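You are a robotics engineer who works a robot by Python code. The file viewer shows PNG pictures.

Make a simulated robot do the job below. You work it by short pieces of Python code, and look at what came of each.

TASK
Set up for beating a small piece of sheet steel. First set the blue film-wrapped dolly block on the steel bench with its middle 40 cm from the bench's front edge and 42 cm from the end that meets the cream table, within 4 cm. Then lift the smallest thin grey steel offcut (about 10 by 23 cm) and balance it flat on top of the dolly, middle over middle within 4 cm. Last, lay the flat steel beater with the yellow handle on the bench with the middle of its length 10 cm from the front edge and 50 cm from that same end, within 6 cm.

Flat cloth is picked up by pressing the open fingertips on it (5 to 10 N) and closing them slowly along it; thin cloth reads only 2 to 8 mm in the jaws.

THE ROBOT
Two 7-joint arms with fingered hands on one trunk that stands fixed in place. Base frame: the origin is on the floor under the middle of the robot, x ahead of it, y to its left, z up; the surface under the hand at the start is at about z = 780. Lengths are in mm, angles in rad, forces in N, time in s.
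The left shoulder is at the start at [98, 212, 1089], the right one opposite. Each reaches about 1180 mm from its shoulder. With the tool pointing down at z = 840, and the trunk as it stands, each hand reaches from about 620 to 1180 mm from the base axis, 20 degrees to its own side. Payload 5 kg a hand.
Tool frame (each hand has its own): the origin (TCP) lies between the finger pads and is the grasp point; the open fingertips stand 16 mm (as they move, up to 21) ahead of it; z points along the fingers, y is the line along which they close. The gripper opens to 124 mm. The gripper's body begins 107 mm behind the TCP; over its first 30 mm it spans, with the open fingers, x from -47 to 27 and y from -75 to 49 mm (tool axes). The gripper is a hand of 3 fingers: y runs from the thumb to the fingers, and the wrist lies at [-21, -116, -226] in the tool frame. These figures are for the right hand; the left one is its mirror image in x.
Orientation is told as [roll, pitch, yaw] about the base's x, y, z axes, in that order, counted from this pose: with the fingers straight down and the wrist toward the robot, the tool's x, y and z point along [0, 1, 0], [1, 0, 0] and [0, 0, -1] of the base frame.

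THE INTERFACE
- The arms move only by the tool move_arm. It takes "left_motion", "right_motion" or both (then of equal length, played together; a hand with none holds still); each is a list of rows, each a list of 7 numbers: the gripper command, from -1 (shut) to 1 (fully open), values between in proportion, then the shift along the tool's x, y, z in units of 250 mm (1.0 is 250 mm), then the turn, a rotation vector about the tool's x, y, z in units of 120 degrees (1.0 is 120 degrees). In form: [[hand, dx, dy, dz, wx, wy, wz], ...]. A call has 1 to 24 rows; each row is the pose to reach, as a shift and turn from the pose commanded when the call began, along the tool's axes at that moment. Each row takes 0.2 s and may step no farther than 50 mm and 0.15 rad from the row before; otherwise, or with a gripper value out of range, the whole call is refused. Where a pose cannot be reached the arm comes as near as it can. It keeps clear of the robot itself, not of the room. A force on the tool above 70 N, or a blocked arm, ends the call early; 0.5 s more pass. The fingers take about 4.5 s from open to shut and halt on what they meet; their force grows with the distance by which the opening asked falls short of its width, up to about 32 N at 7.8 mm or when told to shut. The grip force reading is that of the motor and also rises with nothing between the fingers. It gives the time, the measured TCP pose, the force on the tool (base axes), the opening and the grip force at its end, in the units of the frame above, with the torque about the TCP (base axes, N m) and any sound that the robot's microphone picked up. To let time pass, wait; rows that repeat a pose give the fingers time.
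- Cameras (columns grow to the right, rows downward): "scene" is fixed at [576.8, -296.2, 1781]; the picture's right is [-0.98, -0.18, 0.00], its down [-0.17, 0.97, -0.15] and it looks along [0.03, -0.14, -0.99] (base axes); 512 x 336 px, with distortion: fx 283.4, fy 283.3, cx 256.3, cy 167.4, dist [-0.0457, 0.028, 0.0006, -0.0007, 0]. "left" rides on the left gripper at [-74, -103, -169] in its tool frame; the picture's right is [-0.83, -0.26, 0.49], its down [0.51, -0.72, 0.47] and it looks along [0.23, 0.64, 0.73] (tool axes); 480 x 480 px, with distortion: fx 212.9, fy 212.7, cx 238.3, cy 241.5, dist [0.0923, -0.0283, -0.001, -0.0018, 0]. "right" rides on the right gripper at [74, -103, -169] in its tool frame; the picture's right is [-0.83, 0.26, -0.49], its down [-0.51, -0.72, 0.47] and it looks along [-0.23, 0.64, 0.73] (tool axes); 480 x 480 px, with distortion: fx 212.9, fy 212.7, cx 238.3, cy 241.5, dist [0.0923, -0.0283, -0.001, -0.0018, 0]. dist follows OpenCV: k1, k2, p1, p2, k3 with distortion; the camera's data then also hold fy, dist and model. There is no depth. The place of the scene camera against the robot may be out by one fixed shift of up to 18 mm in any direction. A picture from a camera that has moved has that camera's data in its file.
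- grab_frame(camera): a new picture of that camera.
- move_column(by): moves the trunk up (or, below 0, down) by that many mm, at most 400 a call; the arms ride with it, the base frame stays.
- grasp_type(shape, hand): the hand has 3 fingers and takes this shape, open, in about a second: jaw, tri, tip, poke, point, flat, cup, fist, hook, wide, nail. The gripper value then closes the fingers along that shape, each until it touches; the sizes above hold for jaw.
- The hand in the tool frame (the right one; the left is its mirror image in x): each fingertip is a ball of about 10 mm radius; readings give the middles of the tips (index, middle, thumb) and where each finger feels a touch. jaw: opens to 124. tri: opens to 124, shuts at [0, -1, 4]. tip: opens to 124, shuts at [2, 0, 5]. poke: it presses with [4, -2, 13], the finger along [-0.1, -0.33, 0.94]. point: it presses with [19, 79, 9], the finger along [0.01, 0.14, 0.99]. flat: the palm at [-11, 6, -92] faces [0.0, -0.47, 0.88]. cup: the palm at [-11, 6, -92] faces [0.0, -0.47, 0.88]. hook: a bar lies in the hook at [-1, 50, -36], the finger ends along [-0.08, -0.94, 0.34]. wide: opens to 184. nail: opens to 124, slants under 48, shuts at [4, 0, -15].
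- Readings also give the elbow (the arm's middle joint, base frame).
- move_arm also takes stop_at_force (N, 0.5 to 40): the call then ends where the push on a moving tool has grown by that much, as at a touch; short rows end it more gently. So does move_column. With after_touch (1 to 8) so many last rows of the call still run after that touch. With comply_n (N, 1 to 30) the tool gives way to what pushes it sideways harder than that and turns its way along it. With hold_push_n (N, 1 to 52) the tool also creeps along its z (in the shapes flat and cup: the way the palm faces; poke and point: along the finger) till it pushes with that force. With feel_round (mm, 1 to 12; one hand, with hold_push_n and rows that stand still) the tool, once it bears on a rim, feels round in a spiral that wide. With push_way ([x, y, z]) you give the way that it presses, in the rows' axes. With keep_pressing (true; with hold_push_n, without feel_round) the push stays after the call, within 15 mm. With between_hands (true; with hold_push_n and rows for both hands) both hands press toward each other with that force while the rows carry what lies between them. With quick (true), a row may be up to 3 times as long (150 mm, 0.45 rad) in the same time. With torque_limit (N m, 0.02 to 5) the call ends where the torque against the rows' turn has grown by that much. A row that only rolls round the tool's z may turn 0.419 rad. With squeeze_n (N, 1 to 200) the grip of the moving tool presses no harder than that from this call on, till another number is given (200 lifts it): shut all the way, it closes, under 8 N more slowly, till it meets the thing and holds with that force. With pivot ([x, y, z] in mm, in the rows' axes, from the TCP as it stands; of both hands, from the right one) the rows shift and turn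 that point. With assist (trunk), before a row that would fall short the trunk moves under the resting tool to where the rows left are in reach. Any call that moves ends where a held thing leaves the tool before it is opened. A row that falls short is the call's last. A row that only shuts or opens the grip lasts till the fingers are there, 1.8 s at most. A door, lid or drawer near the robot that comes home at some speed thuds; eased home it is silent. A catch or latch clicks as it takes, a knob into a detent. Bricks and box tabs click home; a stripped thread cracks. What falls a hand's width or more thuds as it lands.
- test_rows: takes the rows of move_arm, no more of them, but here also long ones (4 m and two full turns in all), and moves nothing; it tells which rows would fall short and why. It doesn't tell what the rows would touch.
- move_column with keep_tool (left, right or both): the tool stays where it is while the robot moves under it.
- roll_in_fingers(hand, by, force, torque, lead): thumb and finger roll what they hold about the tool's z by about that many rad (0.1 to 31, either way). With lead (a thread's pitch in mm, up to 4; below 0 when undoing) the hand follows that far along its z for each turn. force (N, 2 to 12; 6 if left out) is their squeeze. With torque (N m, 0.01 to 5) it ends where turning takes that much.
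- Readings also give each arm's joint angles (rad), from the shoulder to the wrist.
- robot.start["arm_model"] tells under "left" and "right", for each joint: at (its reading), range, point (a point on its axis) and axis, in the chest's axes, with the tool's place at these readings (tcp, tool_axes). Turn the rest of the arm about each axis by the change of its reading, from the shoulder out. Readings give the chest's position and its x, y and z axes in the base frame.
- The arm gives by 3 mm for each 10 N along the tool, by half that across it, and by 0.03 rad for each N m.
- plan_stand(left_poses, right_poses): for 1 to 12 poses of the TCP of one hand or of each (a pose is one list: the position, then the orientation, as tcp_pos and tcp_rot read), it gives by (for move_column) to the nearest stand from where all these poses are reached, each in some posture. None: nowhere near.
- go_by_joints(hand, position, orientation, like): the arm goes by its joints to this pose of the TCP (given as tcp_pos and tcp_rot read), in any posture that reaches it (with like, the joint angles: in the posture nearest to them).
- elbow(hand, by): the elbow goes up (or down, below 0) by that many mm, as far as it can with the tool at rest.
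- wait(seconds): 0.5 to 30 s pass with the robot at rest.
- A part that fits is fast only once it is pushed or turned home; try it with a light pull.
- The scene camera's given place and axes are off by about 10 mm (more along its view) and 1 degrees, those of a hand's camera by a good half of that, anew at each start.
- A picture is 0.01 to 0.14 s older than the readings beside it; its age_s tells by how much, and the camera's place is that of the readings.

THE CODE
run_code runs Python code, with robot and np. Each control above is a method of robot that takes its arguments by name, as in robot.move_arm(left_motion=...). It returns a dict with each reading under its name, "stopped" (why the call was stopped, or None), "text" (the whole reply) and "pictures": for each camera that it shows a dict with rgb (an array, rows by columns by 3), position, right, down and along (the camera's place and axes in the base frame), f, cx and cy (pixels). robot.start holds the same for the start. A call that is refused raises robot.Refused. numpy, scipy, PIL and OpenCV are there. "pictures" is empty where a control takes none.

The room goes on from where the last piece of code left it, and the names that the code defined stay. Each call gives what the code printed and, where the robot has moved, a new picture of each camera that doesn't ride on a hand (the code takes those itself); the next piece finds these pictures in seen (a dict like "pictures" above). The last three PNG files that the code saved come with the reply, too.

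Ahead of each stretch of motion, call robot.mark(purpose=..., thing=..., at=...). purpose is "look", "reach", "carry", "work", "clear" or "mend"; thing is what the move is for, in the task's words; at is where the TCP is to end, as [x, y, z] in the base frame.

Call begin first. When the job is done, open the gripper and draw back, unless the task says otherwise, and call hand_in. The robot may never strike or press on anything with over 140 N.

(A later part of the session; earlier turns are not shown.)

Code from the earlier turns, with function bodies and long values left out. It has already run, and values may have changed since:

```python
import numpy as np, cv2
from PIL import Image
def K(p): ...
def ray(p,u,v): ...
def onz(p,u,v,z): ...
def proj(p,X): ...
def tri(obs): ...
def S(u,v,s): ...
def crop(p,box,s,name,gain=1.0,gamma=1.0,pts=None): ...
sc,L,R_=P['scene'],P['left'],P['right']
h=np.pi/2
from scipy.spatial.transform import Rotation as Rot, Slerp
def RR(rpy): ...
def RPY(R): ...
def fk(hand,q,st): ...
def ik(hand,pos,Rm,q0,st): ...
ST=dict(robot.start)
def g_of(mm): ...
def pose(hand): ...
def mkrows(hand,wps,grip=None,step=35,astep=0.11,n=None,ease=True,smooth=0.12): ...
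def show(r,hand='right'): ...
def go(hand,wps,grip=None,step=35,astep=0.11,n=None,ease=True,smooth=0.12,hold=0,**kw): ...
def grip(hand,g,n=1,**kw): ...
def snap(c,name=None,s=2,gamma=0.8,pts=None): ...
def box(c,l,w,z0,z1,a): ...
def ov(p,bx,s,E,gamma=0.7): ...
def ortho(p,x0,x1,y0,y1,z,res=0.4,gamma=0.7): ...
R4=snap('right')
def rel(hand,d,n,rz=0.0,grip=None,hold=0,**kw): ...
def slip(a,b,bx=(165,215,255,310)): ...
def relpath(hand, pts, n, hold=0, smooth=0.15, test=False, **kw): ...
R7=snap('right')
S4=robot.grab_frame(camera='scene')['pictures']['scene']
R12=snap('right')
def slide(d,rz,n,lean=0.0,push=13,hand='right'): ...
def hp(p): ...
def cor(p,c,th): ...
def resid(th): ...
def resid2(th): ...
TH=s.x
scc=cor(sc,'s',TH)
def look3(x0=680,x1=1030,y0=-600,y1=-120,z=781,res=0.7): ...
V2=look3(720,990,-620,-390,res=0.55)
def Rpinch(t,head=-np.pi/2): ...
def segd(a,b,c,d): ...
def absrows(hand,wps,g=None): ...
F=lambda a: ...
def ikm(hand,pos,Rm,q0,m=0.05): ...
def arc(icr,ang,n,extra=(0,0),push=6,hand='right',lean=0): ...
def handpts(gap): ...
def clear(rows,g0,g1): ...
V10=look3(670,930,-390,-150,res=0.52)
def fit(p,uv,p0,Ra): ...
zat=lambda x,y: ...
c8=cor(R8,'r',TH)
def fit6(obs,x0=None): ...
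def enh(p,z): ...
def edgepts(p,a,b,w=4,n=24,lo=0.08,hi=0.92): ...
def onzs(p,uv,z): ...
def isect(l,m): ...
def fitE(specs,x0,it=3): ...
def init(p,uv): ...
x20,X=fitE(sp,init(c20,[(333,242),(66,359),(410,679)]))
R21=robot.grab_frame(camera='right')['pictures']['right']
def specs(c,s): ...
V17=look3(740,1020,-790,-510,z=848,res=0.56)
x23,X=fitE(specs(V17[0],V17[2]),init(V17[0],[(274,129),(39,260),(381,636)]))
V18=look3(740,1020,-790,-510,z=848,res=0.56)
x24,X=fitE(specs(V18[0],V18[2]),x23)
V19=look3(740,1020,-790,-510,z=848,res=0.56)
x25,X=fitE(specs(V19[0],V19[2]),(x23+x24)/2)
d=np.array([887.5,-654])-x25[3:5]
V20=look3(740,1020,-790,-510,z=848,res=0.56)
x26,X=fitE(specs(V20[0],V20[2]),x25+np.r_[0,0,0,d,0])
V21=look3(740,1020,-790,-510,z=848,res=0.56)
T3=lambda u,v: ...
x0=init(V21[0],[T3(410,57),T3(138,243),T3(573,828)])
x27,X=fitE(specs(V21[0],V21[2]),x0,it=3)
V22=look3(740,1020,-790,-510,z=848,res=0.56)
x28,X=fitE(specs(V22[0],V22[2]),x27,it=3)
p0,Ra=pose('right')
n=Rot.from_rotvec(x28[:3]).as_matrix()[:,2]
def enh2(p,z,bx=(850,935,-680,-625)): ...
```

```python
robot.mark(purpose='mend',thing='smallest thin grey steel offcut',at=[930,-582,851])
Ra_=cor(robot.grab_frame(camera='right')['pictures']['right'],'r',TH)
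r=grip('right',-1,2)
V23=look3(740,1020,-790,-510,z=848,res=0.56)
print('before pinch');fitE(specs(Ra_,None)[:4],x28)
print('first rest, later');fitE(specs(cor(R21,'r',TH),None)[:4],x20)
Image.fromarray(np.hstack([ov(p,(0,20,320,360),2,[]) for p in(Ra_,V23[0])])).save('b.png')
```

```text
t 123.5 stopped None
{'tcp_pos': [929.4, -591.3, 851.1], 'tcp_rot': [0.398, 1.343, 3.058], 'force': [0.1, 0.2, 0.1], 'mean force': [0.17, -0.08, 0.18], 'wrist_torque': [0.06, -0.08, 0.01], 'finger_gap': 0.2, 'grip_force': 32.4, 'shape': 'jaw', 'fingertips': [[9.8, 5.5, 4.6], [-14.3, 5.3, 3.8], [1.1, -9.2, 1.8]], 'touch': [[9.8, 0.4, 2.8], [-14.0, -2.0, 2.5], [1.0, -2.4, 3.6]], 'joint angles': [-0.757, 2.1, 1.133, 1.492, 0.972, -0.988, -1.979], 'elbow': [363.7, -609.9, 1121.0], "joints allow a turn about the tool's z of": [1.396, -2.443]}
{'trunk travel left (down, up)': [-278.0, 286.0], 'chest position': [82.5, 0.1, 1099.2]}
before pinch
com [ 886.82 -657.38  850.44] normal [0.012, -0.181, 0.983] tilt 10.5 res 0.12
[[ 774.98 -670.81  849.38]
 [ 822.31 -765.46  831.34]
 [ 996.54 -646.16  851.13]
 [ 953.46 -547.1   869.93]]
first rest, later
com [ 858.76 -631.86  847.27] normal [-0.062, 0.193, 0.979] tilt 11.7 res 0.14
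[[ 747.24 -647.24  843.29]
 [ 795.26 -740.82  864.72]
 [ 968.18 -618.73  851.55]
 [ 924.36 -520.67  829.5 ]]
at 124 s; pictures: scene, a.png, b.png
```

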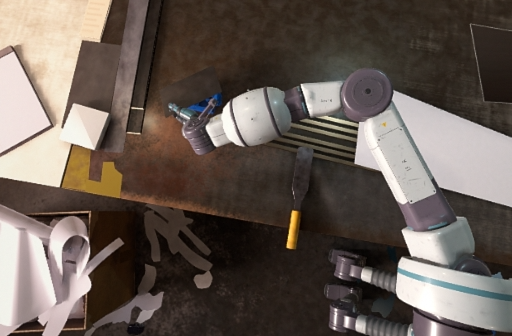

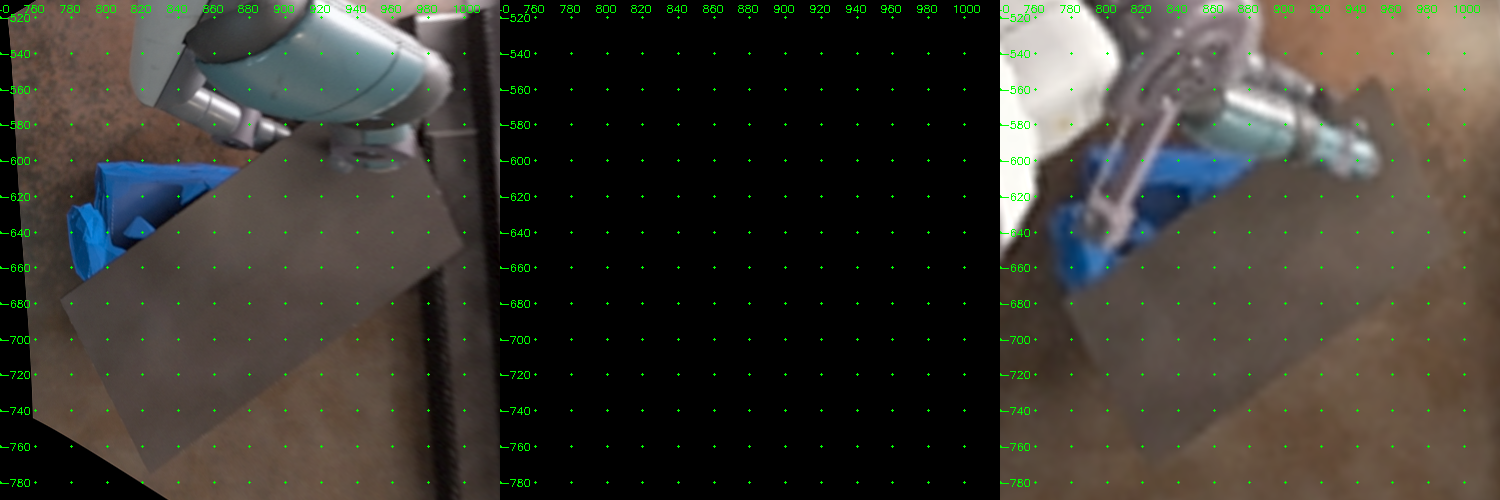

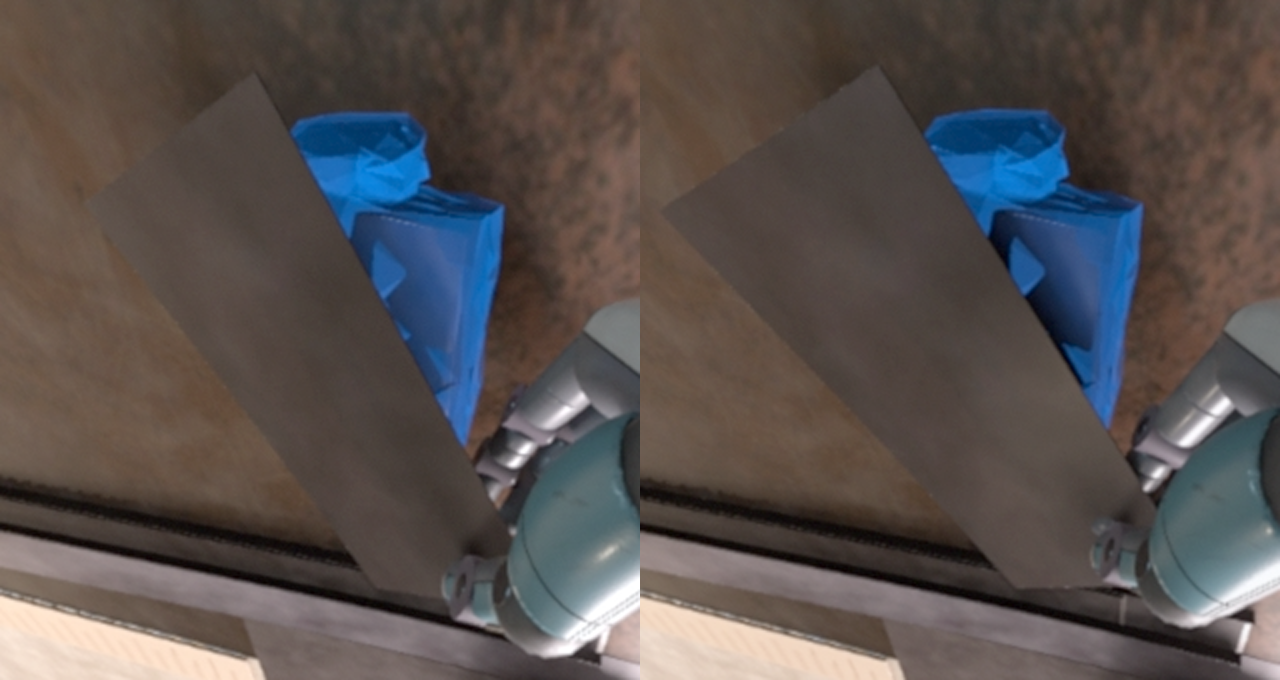

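```python
V24=look3(740,1020,-790,-510,z=848,res=0.56)
seq=[('V17',V17),('V18',V18),('V19',V19),('V20',V20),('V21',V21),('V22',V22),('Ra',[Ra_]),('V23',V23),('V24',V24)]
def oraw(p,x0,x1,y0,y1,z,res=0.25):
    X,Y=np.meshgrid(np.arange(x0,x1,res),np.arange(y1,y0,-res));uv=proj(p,np.c_[X.ravel(),Y.ravel(),np.full(X.size,z)]).astype('f4')
    return cv2.remap(p['rgb'],uv[:,0].reshape(X.shape),uv[:,1].reshape(X.shape),cv2.INTER_CUBIC)
def shift(pa,pb,bx,z,m=7,res=.5):
    T=oraw(pa,*bx,z,res);W=oraw(pb,bx[0]-m,bx[1]+m,bx[2]-m,bx[3]+m,z,res);c=cv2.matchTemplate(W,T,cv2.TM_CCOEFF_NORMED);c=cv2.resize(c,None,fx=5,fy=5,interpolation=cv2.INTER_CUBIC);j,k=np.unravel_index(c.argmax(),c.shape)
    return round((k-2)/5*res-m,1),round(m-(j-2)/5*res,1)
for n,V in seq: print(n,'bench',shift(V20[0],V[0],(760,820,-590,-540),780),'corner',shift(V20[0],V[0],(795,830,-622,-598),830),'lump',shift(V20[0],V[0],(778,802,-645,-620),830),'foot',shift(V20[0],V[0],(800,830,-616,-604),785))
x29,X=fitE(specs(V24[0],V24[2]),init(V24[0],[(238,106),(23,251),(378,628)]))
Image.fromarray(np.hstack([ortho(p,760,940,-720,-585,830,res=0.6) for p in(cor(S4,'s',TH),V10[2],V17[2],V21[2],V24[2])])).save('b.png')
```

```text
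V17 bench (np.float64(-2.8), np.float64(-0.5)) corner (np.float64(-3.3), np.float64(0.9)) lump (np.float64(-3.2), np.float64(0.9)) foot (np.float64(-1.9), np.float64(-0.2))
V18 bench (np.float64(-0.6), np.float64(0.7)) corner (np.float64(-1.2), np.float64(1.7)) lump (np.float64(-1.2), np.float64(1.6)) foot (np.float64(-0.1), np.float64(0.7))
V19 bench (np.float64(-0.7), np.float64(0.5)) corner (np.float64(-1.7), np.float64(1.6)) lump (np.float64(-1.3), np.float64(1.2)) foot (np.float64(-0.2), np.float64(0.4))
V20 bench (np.float64(0.0), np.float64(0.0)) corner (np.float64(0.0), np.float64(0.0)) lump (np.float64(0.0), np.float64(0.0)) foot (np.float64(0.0), np.float64(0.0))
V21 bench (np.float64(-0.5), np.float64(1.1)) corner (np.float64(-0.8), np.float64(0.7)) lump (np.float64(-0.8), np.float64(0.7)) foot (np.float64(-0.9), np.float64(0.7))
V22 bench (np.float64(-0.6), np.float64(0.9)) corner (np.float64(-1.7), np.float64(0.3)) lump (np.float64(-1.8), np.float64(0.3)) foot (np.float64(-1.9), np.float64(0.3))
Ra bench (np.float64(-0.6), np.float64(0.9)) corner (np.float64(-1.7), np.float64(0.3)) lump (np.float64(-1.8), np.float64(0.3)) foot (np.float64(-1.9), np.float64(0.3))
V23 bench (np.float64(-1.9), np.float64(-0.7)) corner (np.float64(-3.4), np.float64(-1.3)) lump (np.float64(-3.5), np.float64(-1.3)) foot (np.float64(-3.8), np.float64(-1.5))
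V24 bench (np.float64(-1.9), np.float64(-0.7)) corner (np.float64(-3.4), np.float64(-1.3)) lump (np.float64(-3.5), np.float64(-1.3)) foot (np.float64(-3.8), np.float64(-1.5))
com [ 884.86 -660.03  851.2 ] normal [-0.001, -0.004, 1.0] tilt 0.2 res 0.14
[[ 773.29 -675.55  851.04]
 [ 822.44 -770.99  850.73]
 [ 994.35 -646.79  851.35]
 [ 949.36 -546.8   851.67]]
at 124 s; pictures: a.png, b.png
```

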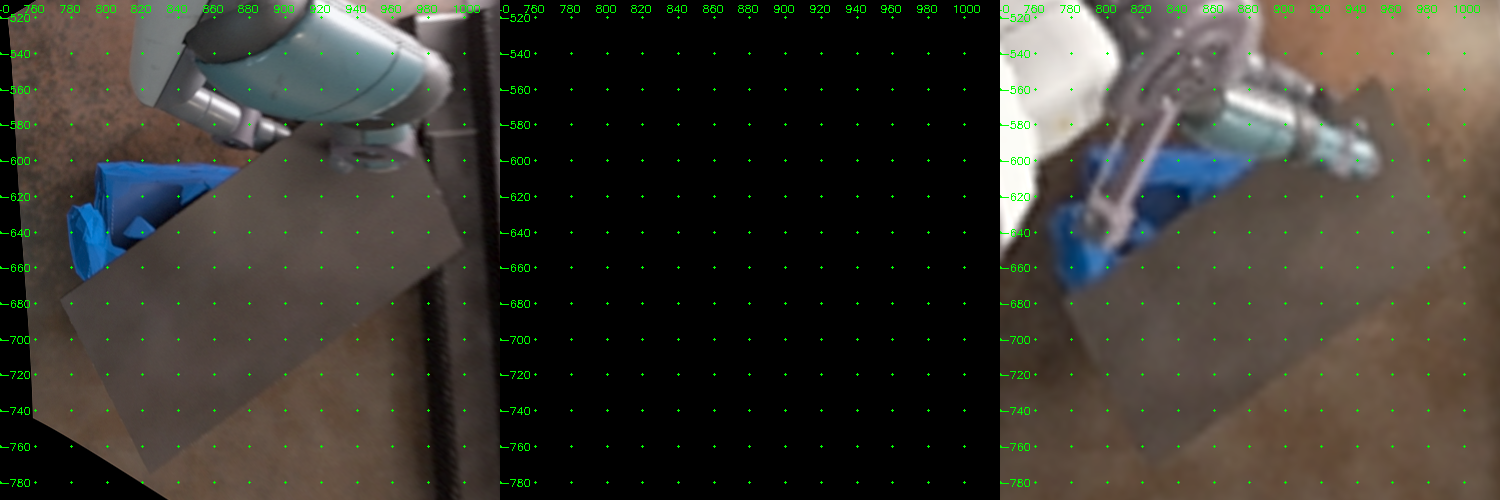

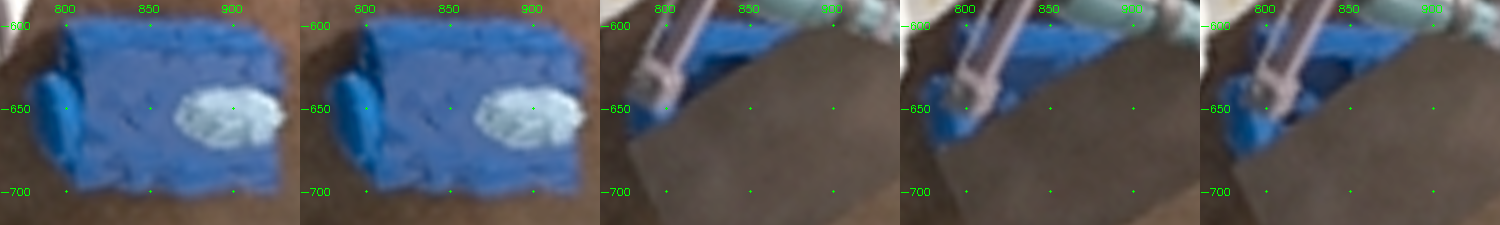

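```python
c12=cor(R12,'r',TH)
def enh3(p,z):
    a=ortho(p,772,832,-700,-620,z,res=0.24,gamma=1.0).astype(float);mk=(a[...,1]==255)&(a[...,0]==0)
    o=np.clip(a/np.percentile(a[...,2],98),0,1)**0.8*255;o[mk]=(255,255,0);return o.astype(np.uint8)
Image.fromarray(np.vstack([np.hstack([enh3(p,z) for z in(826,830,834,838,842)]) for p in(c12,V22[0])])).save('a.png')
```

```text
at 124 s; pictures: a.png
```

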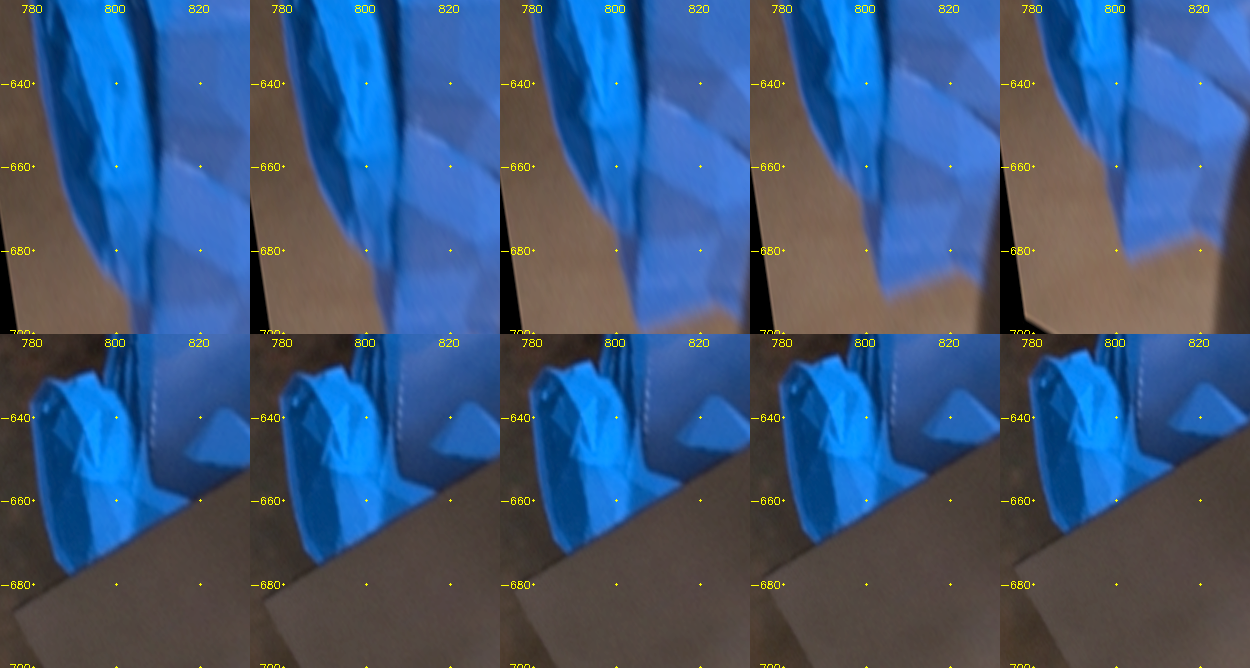

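```python
robot.mark(purpose='mend',thing='smallest thin grey steel offcut',at=[924,-584,850])
d=np.array([-5.4,7.5])
r=relpath('right',[[d[0]*.5,d[1]*.5,3,0],[d[0],d[1],-1.5,0]],5,Rc=pose('right')[1])
V25=look3(740,1020,-790,-510,z=848,res=0.56)
x30,X=fitE(specs(V25[0],V25[2]),x29+np.r_[0,0,0,d,0],it=4)
sh=shift(V20[0],V25[0],(795,830,-622,-598),830);print('relative',x30[3:5]-sh)
Image.fromarray(np.hstack([ov(V25[0],(0,20,320,360),2,[(X[i],X[(i+1)%4]) for i in range(4)]),ov(V17[0],(0,20,320,360),2,[])])).save('b.png')
```

```text
t 125.0 stopped None
{'tcp_pos': [923.5, -582.8, 849.6], 'tcp_rot': [0.402, 1.343, 3.064], 'force': [-0.5, -0.2, 0.3], 'wrist_torque': [0.01, -0.04, 0.05], 'finger_gap': 0.2, 'grip_force': 32.0, 'shape': 'jaw', 'fingertips': [[9.8, 5.5, 4.6], [-14.3, 5.3, 3.8], [1.1, -9.2, 1.8]], 'touch': [[10.3, -0.2, 3.0], [-13.9, -2.2, 2.4], [1.6, -1.3, 3.7]], 'joint angles': [-0.752, 2.094, 1.127, 1.52, 0.96, -1.0, -1.957], 'elbow': [362.7, -610.4, 1123.0], "joints allow a turn about the tool's z of": [1.396, -2.443]}
{'trunk travel left (down, up)': [-278.0, 286.0], 'chest position': [82.5, 0.2, 1099.2]}
com [ 879.93 -653.08  850.69] normal [0.001, 0.01, 1.0] tilt 0.6 res 0.12
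[[ 768.29 -668.12  850.9 ]
 [ 817.03 -763.76  851.83]
 [ 989.48 -640.32  850.51]
 [ 944.93 -540.13  849.53]]
relative [ 883.53 -653.68]
at 125 s; pictures: scene, a.png, b.png
```

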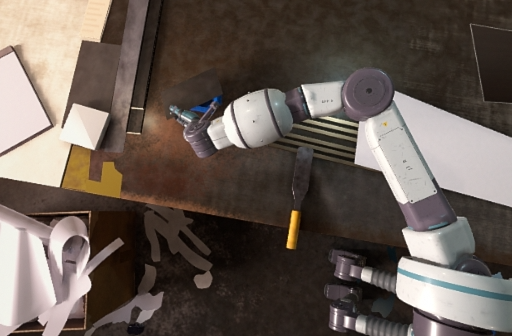

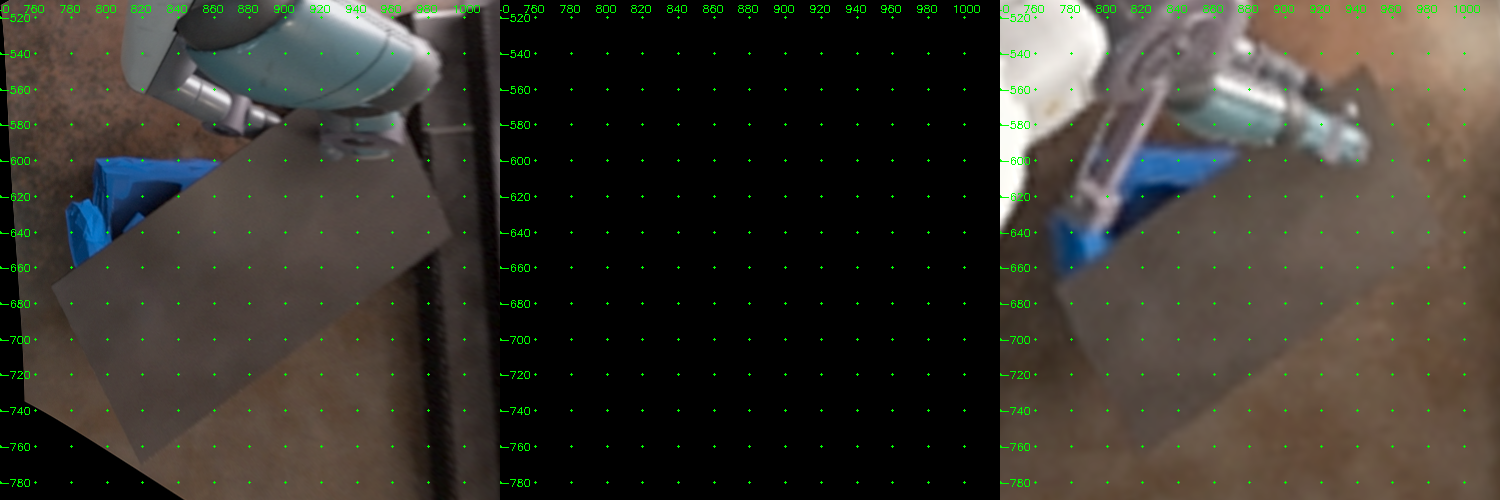

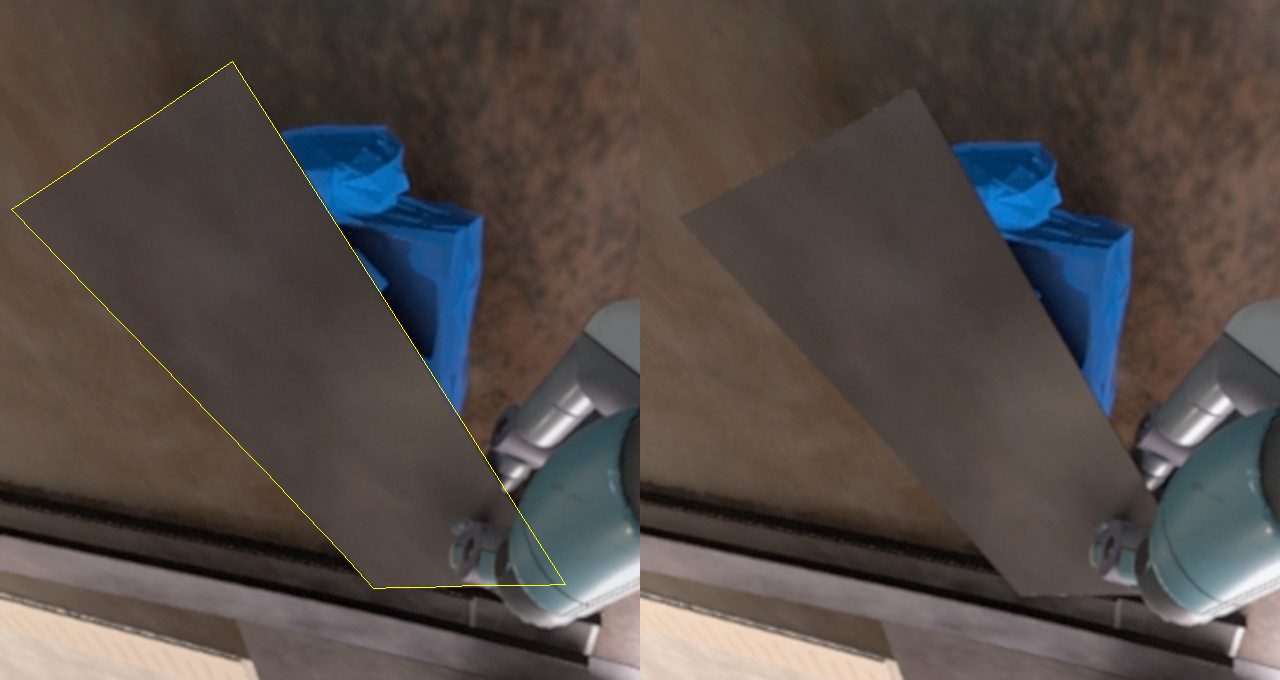

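```python
r=rel('right',[-0.3,2.8,0],2)
V26=look3(740,1020,-790,-510,z=848,res=0.56)
x31,X=fitE(specs(V26[0],V26[2]),x30+np.r_[0,0,0,0,2.5,0],it=4)
sh=shift(V20[0],V26[0],(795,830,-622,-598),830);print('relative',x31[3:5]-sh)
```

```text
t 125.7 stopped None
{'tcp_pos': [923.7, -579.0, 849.2], 'tcp_rot': [0.402, 1.343, 3.064], 'force': [-1.2, -0.4, -0.2], 'wrist_torque': [0.04, -0.02, 0.02], 'finger_gap': 0.2, 'grip_force': 32.1, 'shape': 'jaw', 'fingertips': [[9.8, 5.5, 4.6], [-14.3, 5.3, 3.8], [1.1, -9.2, 1.8]], 'touch': [[9.3, 0.0, 3.2], [-14.2, -2.5, 1.8], [1.5, -2.4, 3.6]], 'joint angles': [-0.75, 2.094, 1.126, 1.527, 0.956, -1.004, -1.95], 'elbow': [362.7, -610.4, 1123.0], "joints allow a turn about the tool's z of": [1.396, -2.443]}
{'trunk travel left (down, up)': [-278.0, 286.0], 'chest position': [82.4, 0.2, 1099.2]}
com [ 879.25 -649.78  849.7 ] normal [-0.002, 0.012, 1.0] tilt 0.7 res 0.2
[[ 767.62 -664.92  849.7 ]
 [ 816.44 -760.52  850.95]
 [ 988.78 -636.92  849.73]
 [ 944.14 -536.78  848.43]]
relative [ 882.45 -651.98]
at 126 s; pictures: scene, a.png
```

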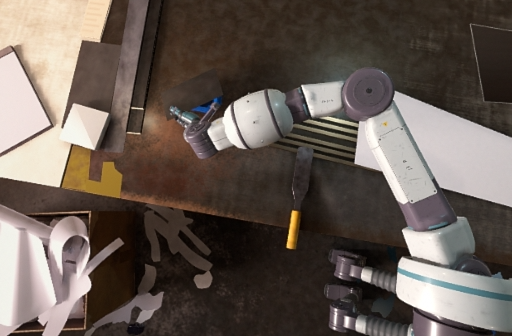

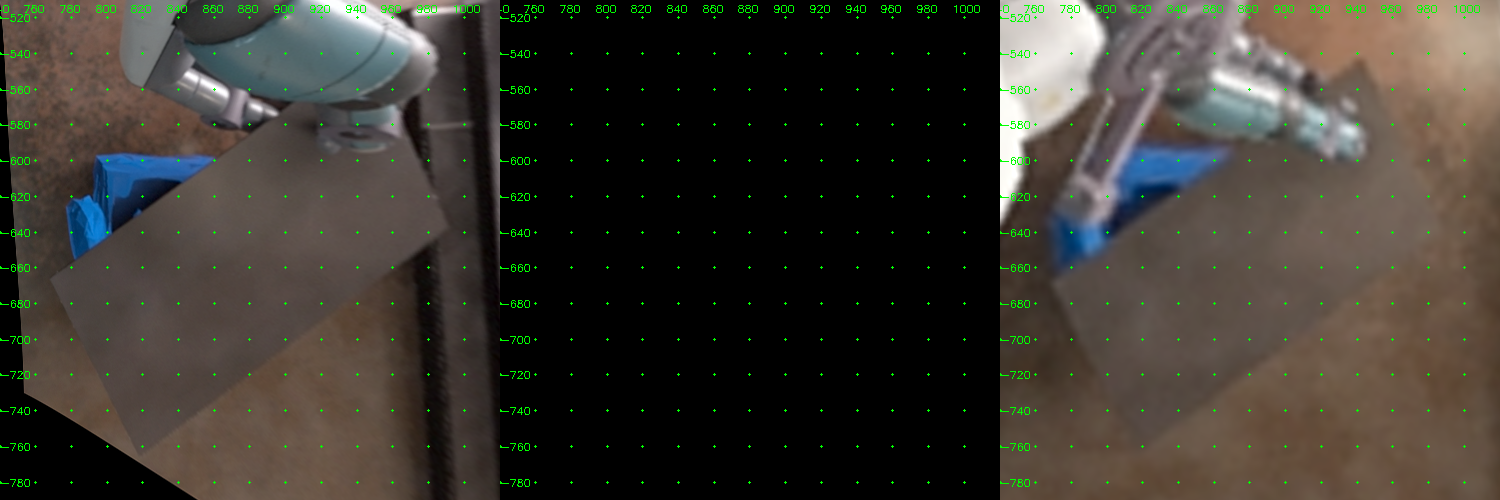

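```python
robot.mark(purpose='clear',thing='smallest thin grey steel offcut',at=[880,-520,853])
r=grip('right',g_of(24),4)
V27=[cor(robot.grab_frame(camera=c)['pictures'][c],c[0],TH) for c in('right','right','scene')]
Image.fromarray(np.hstack([ov(V27[0],(0,20,320,360),2,[]),ov(V18[0],(0,20,320,360),2,[])])).save('b.png')
```

```text
t 127.7 stopped None
{'tcp_pos': [923.8, -579.0, 849.2], 'tcp_rot': [0.406, 1.34, 3.067], 'force': [-0.2, 0.1, 0.6], 'mean force': [-0.1, -0.09, 0.02], 'wrist_torque': [0.01, 0.0, 0.01], 'finger_gap': 25.4, 'grip_force': 0.0, 'shape': 'jaw', 'fingertips': [[9.2, 21.4, 5.1], [-15.6, 20.9, 4.2], [0.0, -23.1, 3.0]], 'joint angles': [-0.75, 2.094, 1.126, 1.527, 0.956, -1.005, -1.951], 'elbow': [363.0, -611.2, 1125.7], "joints allow a turn about the tool's z of": [1.396, -2.443]}
{'trunk travel left (down, up)': [-278.0, 286.0], 'chest position': [82.4, 0.2, 1099.2]}
at 128 s; pictures: scene, b.png
```

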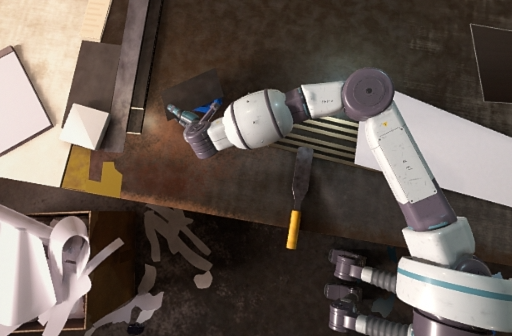

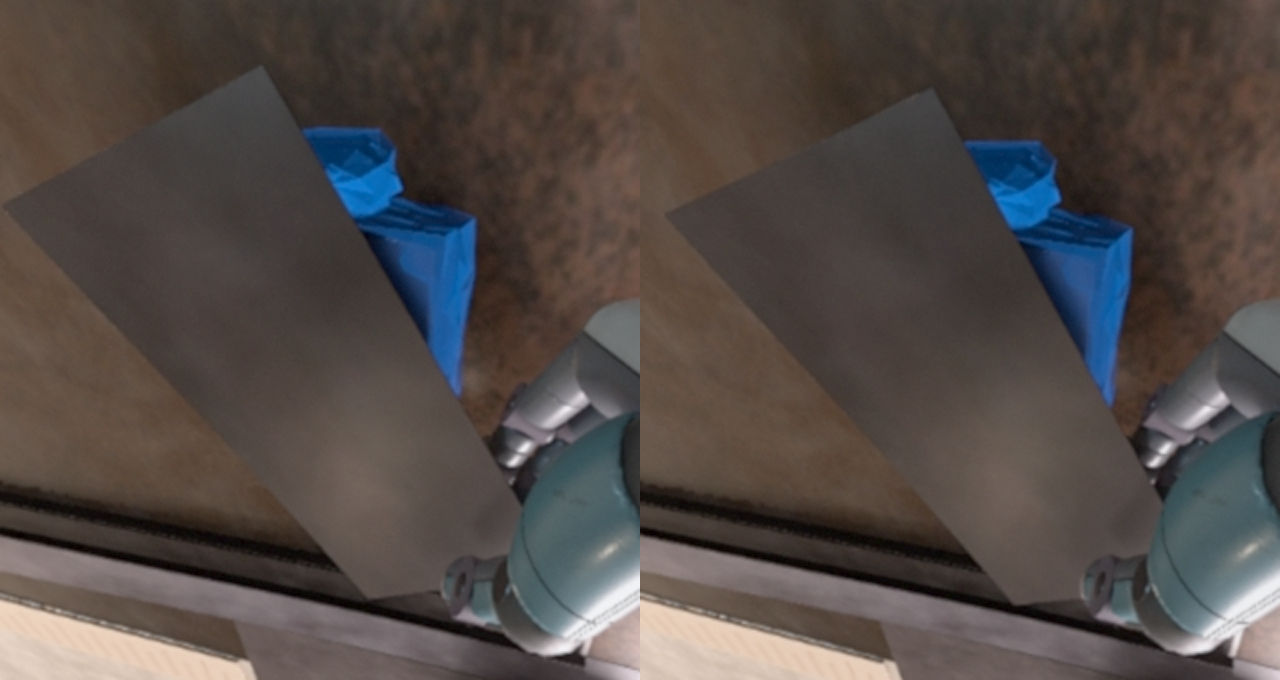

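```python
V28=look3(740,1020,-790,-510,z=848,res=0.56)
x0=init(V27[0],[(262,105),(4,247),(370,639)])
x32,X=fitE(specs(V27[0],V27[2]),x0);x33,X=fitE(specs(V28[0],V28[2]),x32)
p0,Ra=pose('right');n=Rot.from_rotvec(x33[:3]).as_matrix()[:,2]
print('tips to plane',(np.array(ST['right_fingertips'])@Ra.T+p0-x33[3:])@n)
cR=cor(R_,'r',TH);cL=cor(L,'l',TH)
for nme,a,b in[('tip1',(298,146.5),(159,309)),('tip2',(313,149),(143,340)),('shoulder+',(292,187),(75,271)),('shoulder-',(308,189),(47,302)),('neck+',(294,199),(43,267)),('neck-',(301.5,200.5),(27,282))]:
    print(nme,tri([(scc,*a),(cR,*b)]))
print('butt',tri([(scc,290.5,249),(cL,*S(906,873,2))]))
Image.fromarray(np.hstack([ortho(p,380,530,-570,-160,800,res=0.45) for p in(scc,V28[2],cR,cL)])).save('a.png')
```

```text
com [ 878.25 -649.96  847.57] normal [-0.109, 0.111, 0.988] tilt 8.9 res 0.17
[[ 767.17 -665.42  836.99]
 [ 814.89 -760.26  852.89]
 [ 987.23 -636.76  858.16]
 [ 943.7  -537.39  842.22]]
com [ 878.26 -649.88  847.62] normal [-0.109, 0.11, 0.988] tilt 8.9 res 0.18
[[ 767.17 -665.35  837.09]
 [ 814.91 -760.18  852.97]
 [ 987.25 -636.68  858.16]
 [ 943.7  -537.31  842.25]]
tips to plane [-17.   -17.22  24.97]
tip1 (array([ 476.4, -538.1,  796.7]), [0.3, 0.3])
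tip2 (array([ 422.3, -539.2,  795.6]), [0.7, 0.7])
shoulder+ (array([ 476.4, -390.9,  800.5]), [0.2, 0.2])
shoulder- (array([ 421.1, -393.3,  803.4]), [0.3, 0.3])
neck+ (array([ 463.6, -351.9,  796. ]), [1.0, 1.0])
neck- (array([ 436.8, -351.3,  793.2]), [1.1, 1.1])
butt (array([ 451.2, -183.9,  817.1]), [0.8, 0.8])
at 128 s; pictures: a.png
```

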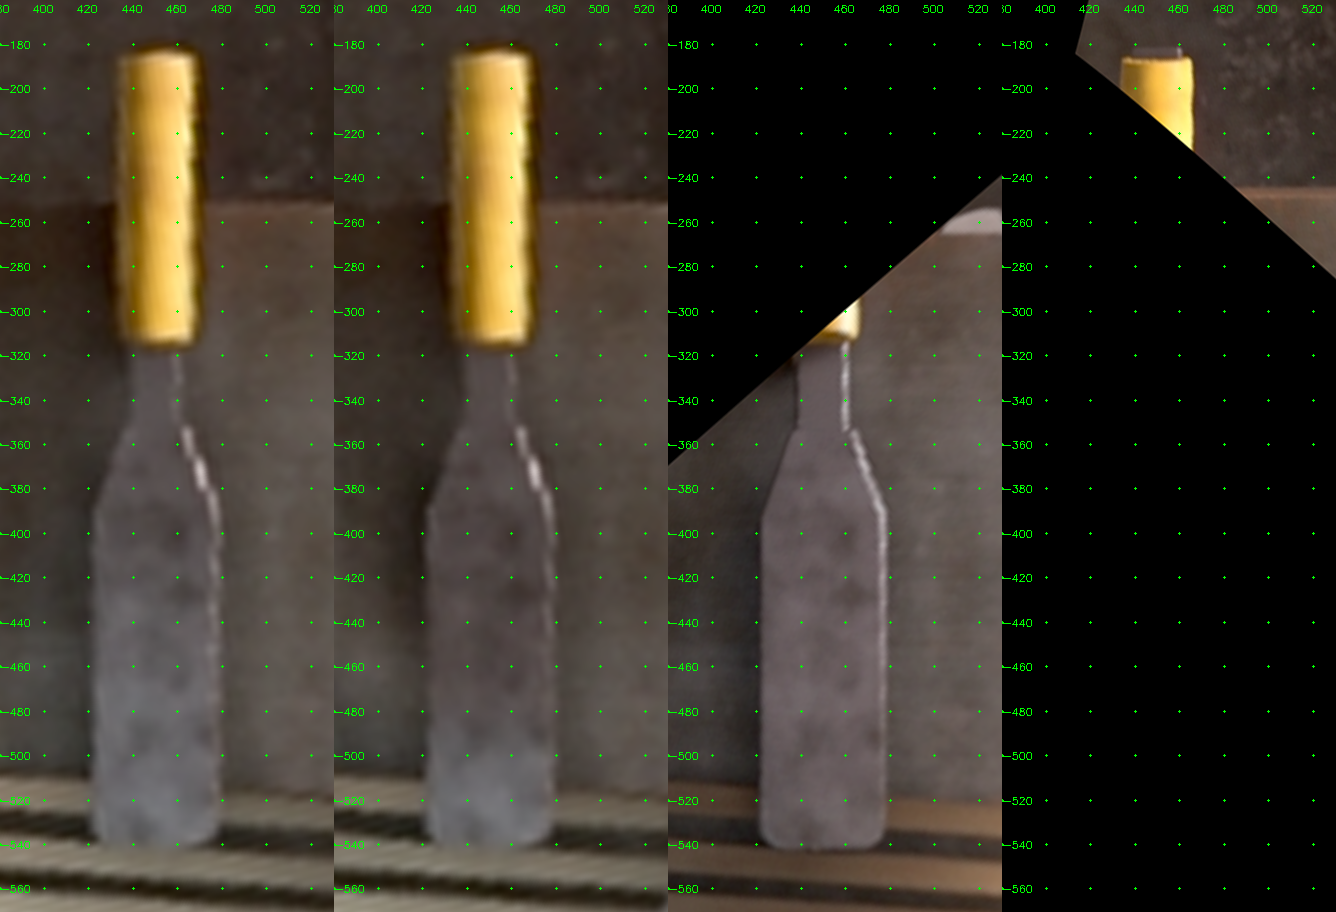

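```python
cur=ST['right_tcp_rot']
for name,wps in dict(y180=[[880,-510,850,*cur],[700,-440,880,0,0.7,3.0],[480,-398,870,0,0.05,3.14],[450,-394,799,0,0,3.14],[450,-394,850,0,0,3.14],[620,-370,850,0,0,2.3],[768,-351,799,0,0,h]]).items():
    q=np.array(ST['right_joint angles'])
    for ps in wps:
        q,e=ikm('right',np.array(ps[:3]),RR(ps[3:]),q);j=fk('right',q,ST)[2];print(q,round(e),j[3].round(),j[5].round())
    print(robot.test_rows(right_motion=absrows('right',wps))['text'])
```

```text
[-0.73  2.08  1.13  1.73  0.88 -1.13 -1.79] 0 [ 358. -613. 1126.] [ 722. -389. 1008.]
[-0.61  1.9   1.26  1.93  1.63 -1.5  -2.34] 0 [ 277. -654. 1138.] [ 647. -411. 1127.]
[-0.59  1.83  1.2   2.12  2.07 -1.91 -2.29] 0 [ 249. -665. 1129.] [ 584. -377. 1101.]
[-0.68  1.82  1.13  2.16  1.99 -1.82 -2.3 ] 0 [ 246. -667. 1111.] [ 566. -373. 1025.]
[-0.61  1.81  1.18  2.17  2.07 -1.9  -2.26] 0 [ 239. -669. 1121.] [ 566. -373. 1076.]
[-0.67  1.99  1.2   1.72  2.29 -1.57 -1.81] 0 [ 319. -635. 1135.] [ 713. -442. 1076.]
[-0.77  2.13  1.18  1.44  2.35 -1.15 -1.39] 0 [ 378. -600. 1122.] [ 789. -467. 1025.]
every row is in reach
right fingertips at the last pose, as now bent (base frame): [[758.0, -331.0, 794.0], [782.0, -332.0, 794.0], [768.0, -376.0, 796.0]]
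at 128 s; pictures: scene
```

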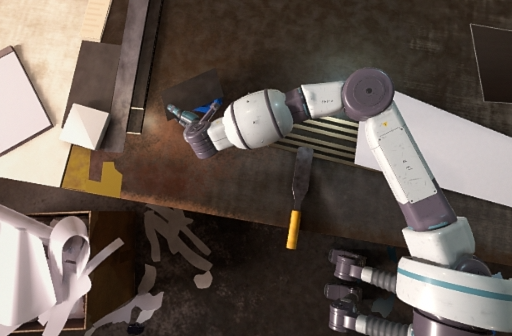

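```python
robot.mark(purpose='clear',thing='smallest thin grey steel offcut',at=[886,-530,846])
r=rel('right',[-38,49,-3],6)
robot.mark(purpose='reach',thing='flat steel beater with the yellow handle',at=[450,-394,799])
wps=[[835,-495,878,0.3,1.25,3.0],[660,-430,885,0,0.62,3.05],[470,-396,862,0,0.03,3.14],[450,-394,832,0,0,3.135]]
rows=mkrows('right',wps,grip=g_of(80),smooth=0.08);clear(rows,60,60)
r=go('right',wps,grip=g_of(80),smooth=0.08)
V29=look3(350,550,-560,-170,z=799,res=0.45)
R25=snap('right')
```

```text
t 129.4 stopped None
{'tcp_pos': [884.5, -533.5, 847.1], 'tcp_rot': [0.407, 1.341, 3.067], 'force': [-0.6, -0.9, -0.6], 'wrist_torque': [0.0, 0.0, -0.01], 'finger_gap': 25.4, 'grip_force': 0.1, 'shape': 'jaw', 'fingertips': [[9.2, 21.4, 5.1], [-15.6, 20.9, 4.2], [0.0, -23.1, 3.0]], 'joint angles': [-0.745, 2.065, 1.131, 1.696, 0.887, -1.1, -1.829], 'elbow': [353.3, -618.7, 1122.3], "joints allow a turn about the tool's z of": [1.222, -2.443]}
{'trunk travel left (down, up)': [-278.0, 286.0], 'chest position': [82.4, 0.2, 1099.4]}
[(889, 10), (869, 23), (843, 38), (819, 45), (797, 50), (776, 52), (757, 55), (740, 58), (724, 62), (706, 65), (679, 65), (652, 65), (626, 64), (602, 64), (578, 64), (556, 59), (541, 44), (535, 36)]
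t 133.4 stopped None
{'tcp_pos': [450.8, -393.1, 830.5], 'tcp_rot': [0.001, 0.003, -3.142], 'force': [-0.7, 0.1, -0.3], 'wrist_torque': [0.0, -0.01, 0.0], 'finger_gap': 77.0, 'grip_force': 0.1, 'shape': 'jaw', 'fingertips': [[9.2, 49.6, 4.9], [-15.7, 48.2, 4.5], [0.8, -51.1, 3.7]], 'joint angles': [-0.599, 1.819, 1.105, 2.166, 2.042, -1.854, -2.286], 'elbow': [243.7, -668.7, 1123.8], "joints allow a turn about the tool's z of": [2.618, -0.873]}
{'trunk travel left (down, up)': [-278.0, 286.0], 'chest position': [81.9, -0.6, 1102.3]}
at 133 s; pictures: scene, a.png, right.png
```

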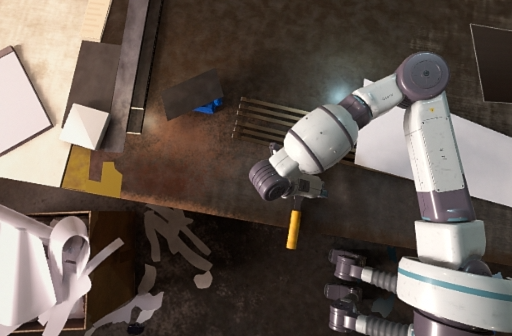

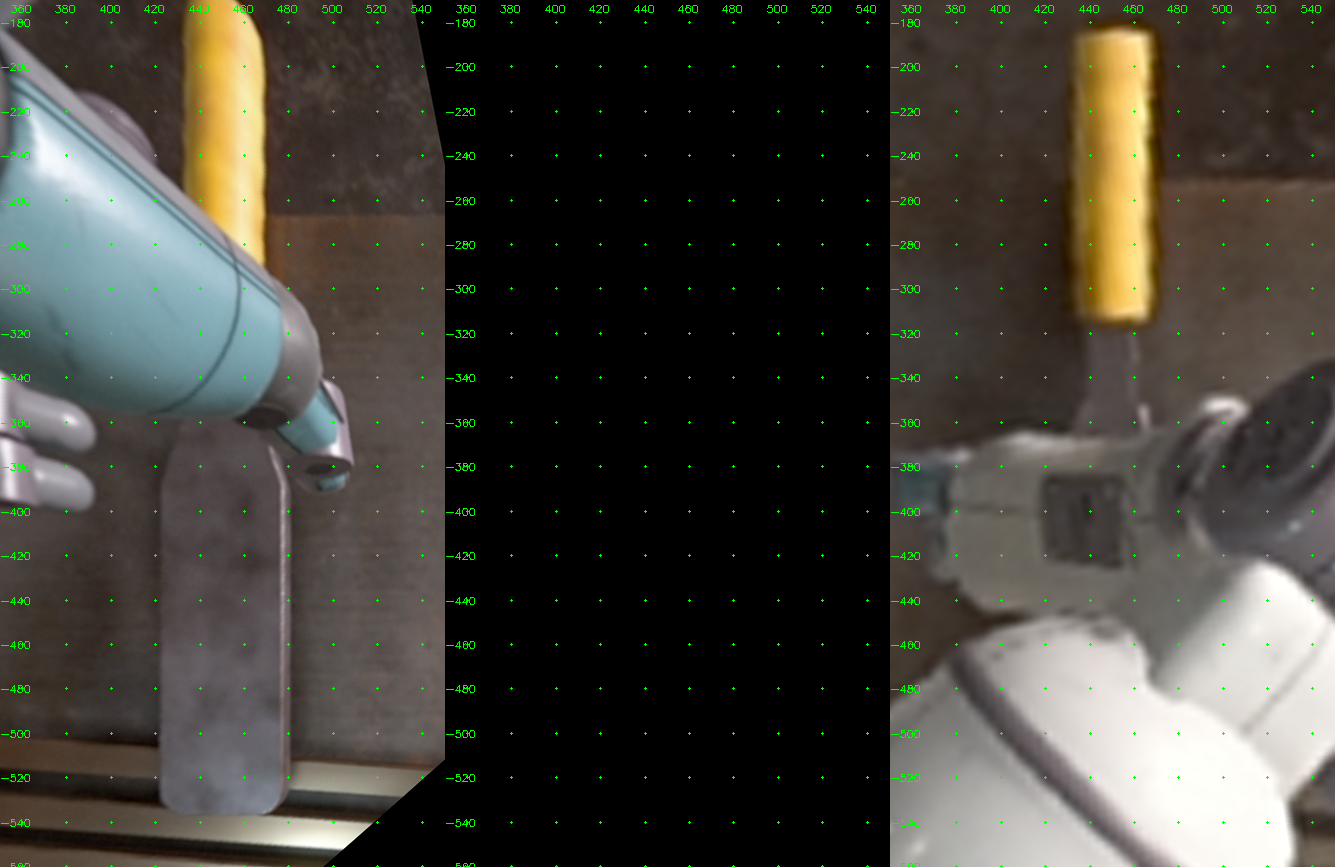

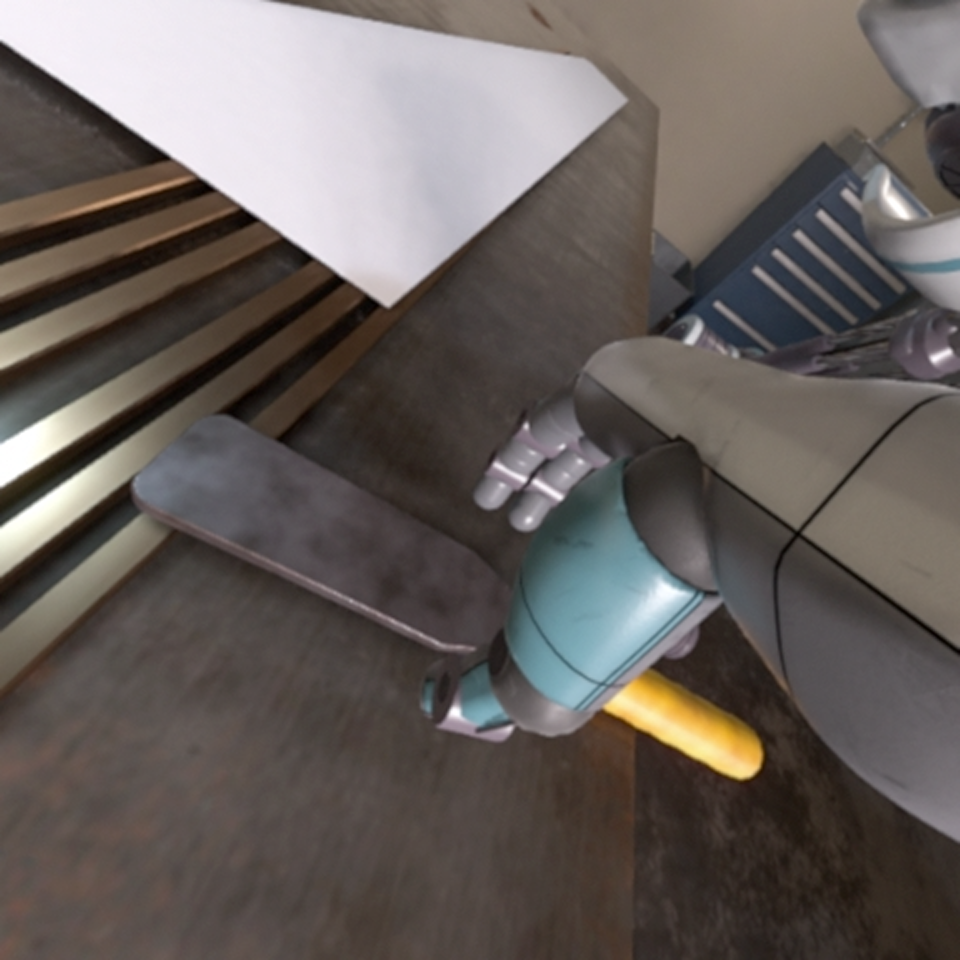

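```python
c25=V29[0]
print(tri([(cR,47,302),(c25,*S(470,549,2))]),tri([(cR,75,272),(c25,*S(443,644,2))]))
for z in(796,800,804):
    print(z,[onzs(p,edgepts(p,[422.5,-400,z],[422.5,-520,z],w=4,n=6),z)[:,0].round(1) for p in(cR,c25)])
```

```text
(array([ 422.3, -391.2,  799. ]), [1.0, 1.0]) (array([ 476. , -389.3,  798.1]), [1.8, 1.8])
796 [array([422.8, 422.8, 422.8, 422.8, 422.8, 422.5]), array([420.2, 420.6, 420.6, 420.3, 420.7, 420.7])]
800 [array([422.2, 422.2, 422.2, 422.2, 422.2, 421.8]), array([422.8, 422.8, 423.1, 423.1, 423.1, 423.4])]
804 [array([421.2, 421.5, 421.2, 421.5, 421.5, 420.8]), array([425.4, 425.6, 425.9, 425.2, 425.4, 425.6])]
at 133 s; pictures: none, as the robot has not moved
```

```python
r=go('right',[[450,-394,798.5,0,0,3.138]],n=5,grip=g_of(72))
r=grip('right',-1,4)
R26=snap('right')
```

```text
t 134.7 stopped None
{'tcp_pos': [448.5, -394.3, 799.5], 'tcp_rot': [0.001, -0.006, 3.133], 'force': [0.3, -0.2, 0.5], 'wrist_torque': [0.0, 0.0, 0.0], 'finger_gap': 71.7, 'grip_force': 0.0, 'shape': 'jaw', 'fingertips': [[8.2, 46.1, 4.0], [-14.9, 46.5, 4.8], [0.4, -46.3, 4.0]], 'joint angles': [-0.632, 1.827, 1.066, 2.154, 2.004, -1.805, -2.302], 'elbow': [246.1, -667.7, 1117.9], "joints allow a turn about the tool's z of": [2.793, -0.873]}
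{'trunk travel left (down, up)': [-278.0, 286.0], 'chest position': [82.0, -0.5, 1102.3]}
t 136.9 stopped None
{'tcp_pos': [448.6, -394.4, 799.8], 'tcp_rot': [0.003, -0.006, 3.132], 'force': [-0.4, 0.3, -0.6], 'mean force': [-0.07, 0.29, 0.24], 'wrist_torque': [0.02, -0.04, -0.05], 'finger_gap': 45.0, 'grip_force': 32.2, 'shape': 'jaw', 'fingertips': [[8.1, 34.3, 4.5], [-15.9, 30.0, 4.8], [0.5, -36.6, 3.4]], 'touch': [[8.0, 27.3, 4.6], [-13.8, 24.1, 5.4], [0.1, -28.3, 3.9]], 'joint angles': [-0.632, 1.826, 1.066, 2.155, 2.004, -1.805, -2.3], 'elbow': [247.3, -666.0, 1119.7], "joints allow a turn about the tool's z of": [2.793, -0.873]}
{'trunk travel left (down, up)': [-278.0, 286.0], 'chest position': [82.0, -0.5, 1102.3]}
at 137 s; pictures: scene, right.png
```

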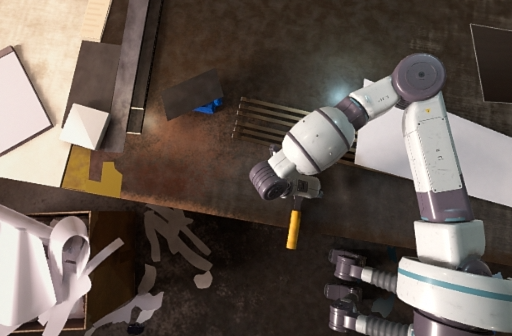

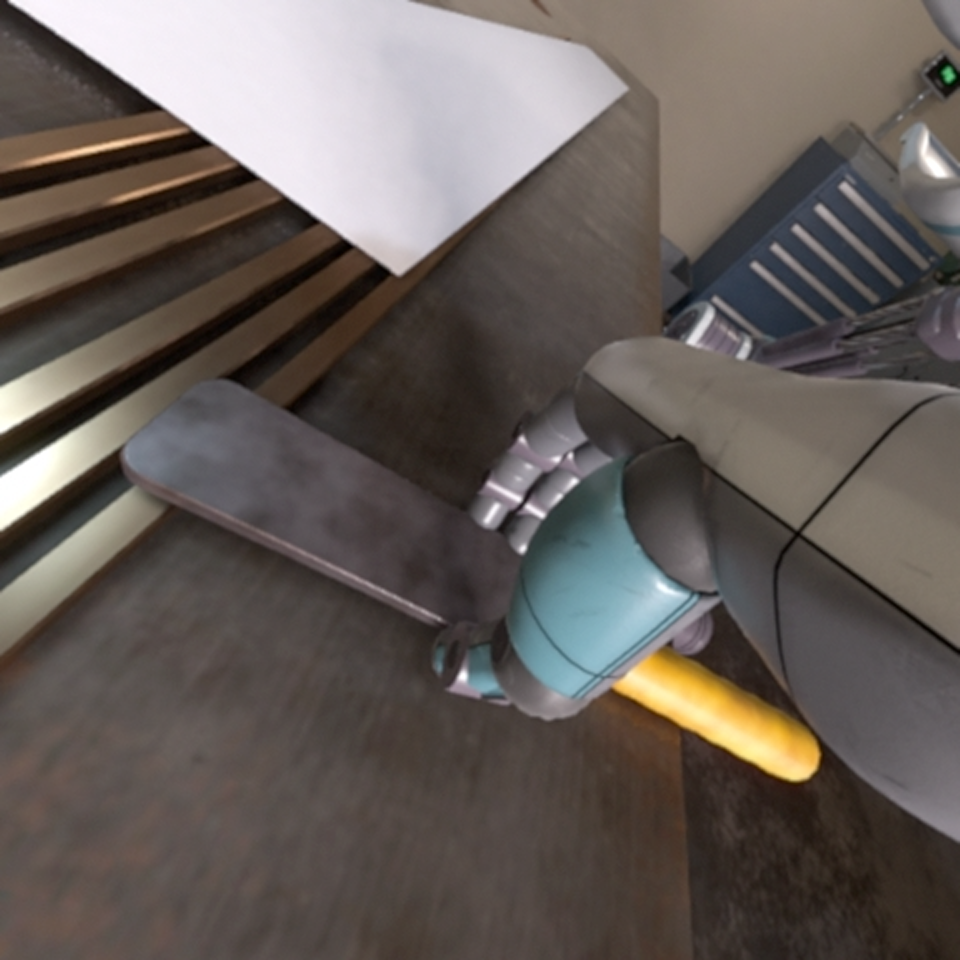

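```python
robot.mark(purpose='carry',thing='flat steel beater with the yellow handle',at=[769,-351,797])
r=rel('right',[0,0,26],6)
R27=snap('right')
```

```text
t 138.4 stopped None
{'tcp_pos': [449.9, -395.4, 824.9], 'tcp_rot': [0.0, -0.008, 3.133], 'force': [-1.0, -0.2, -10.1], 'wrist_torque': [0.01, 0.01, -0.01], 'finger_gap': 43.4, 'grip_force': 32.3, 'shape': 'jaw', 'fingertips': [[8.2, 33.2, 4.6], [-15.9, 30.0, 4.8], [0.5, -36.6, 3.4]], 'touch': [[7.3, 27.2, 5.2], [-14.2, 23.8, 4.5], [-0.2, -29.2, 3.8]], 'joint angles': [-0.611, 1.815, 1.11, 2.162, 2.042, -1.855, -2.283], 'elbow': [242.4, -667.3, 1122.4], "joints allow a turn about the tool's z of": [2.618, -0.873]}
{'trunk travel left (down, up)': [-278.0, 286.0], 'chest position': [82.6, -0.4, 1101.2]}
at 138 s; pictures: scene, right.png
```

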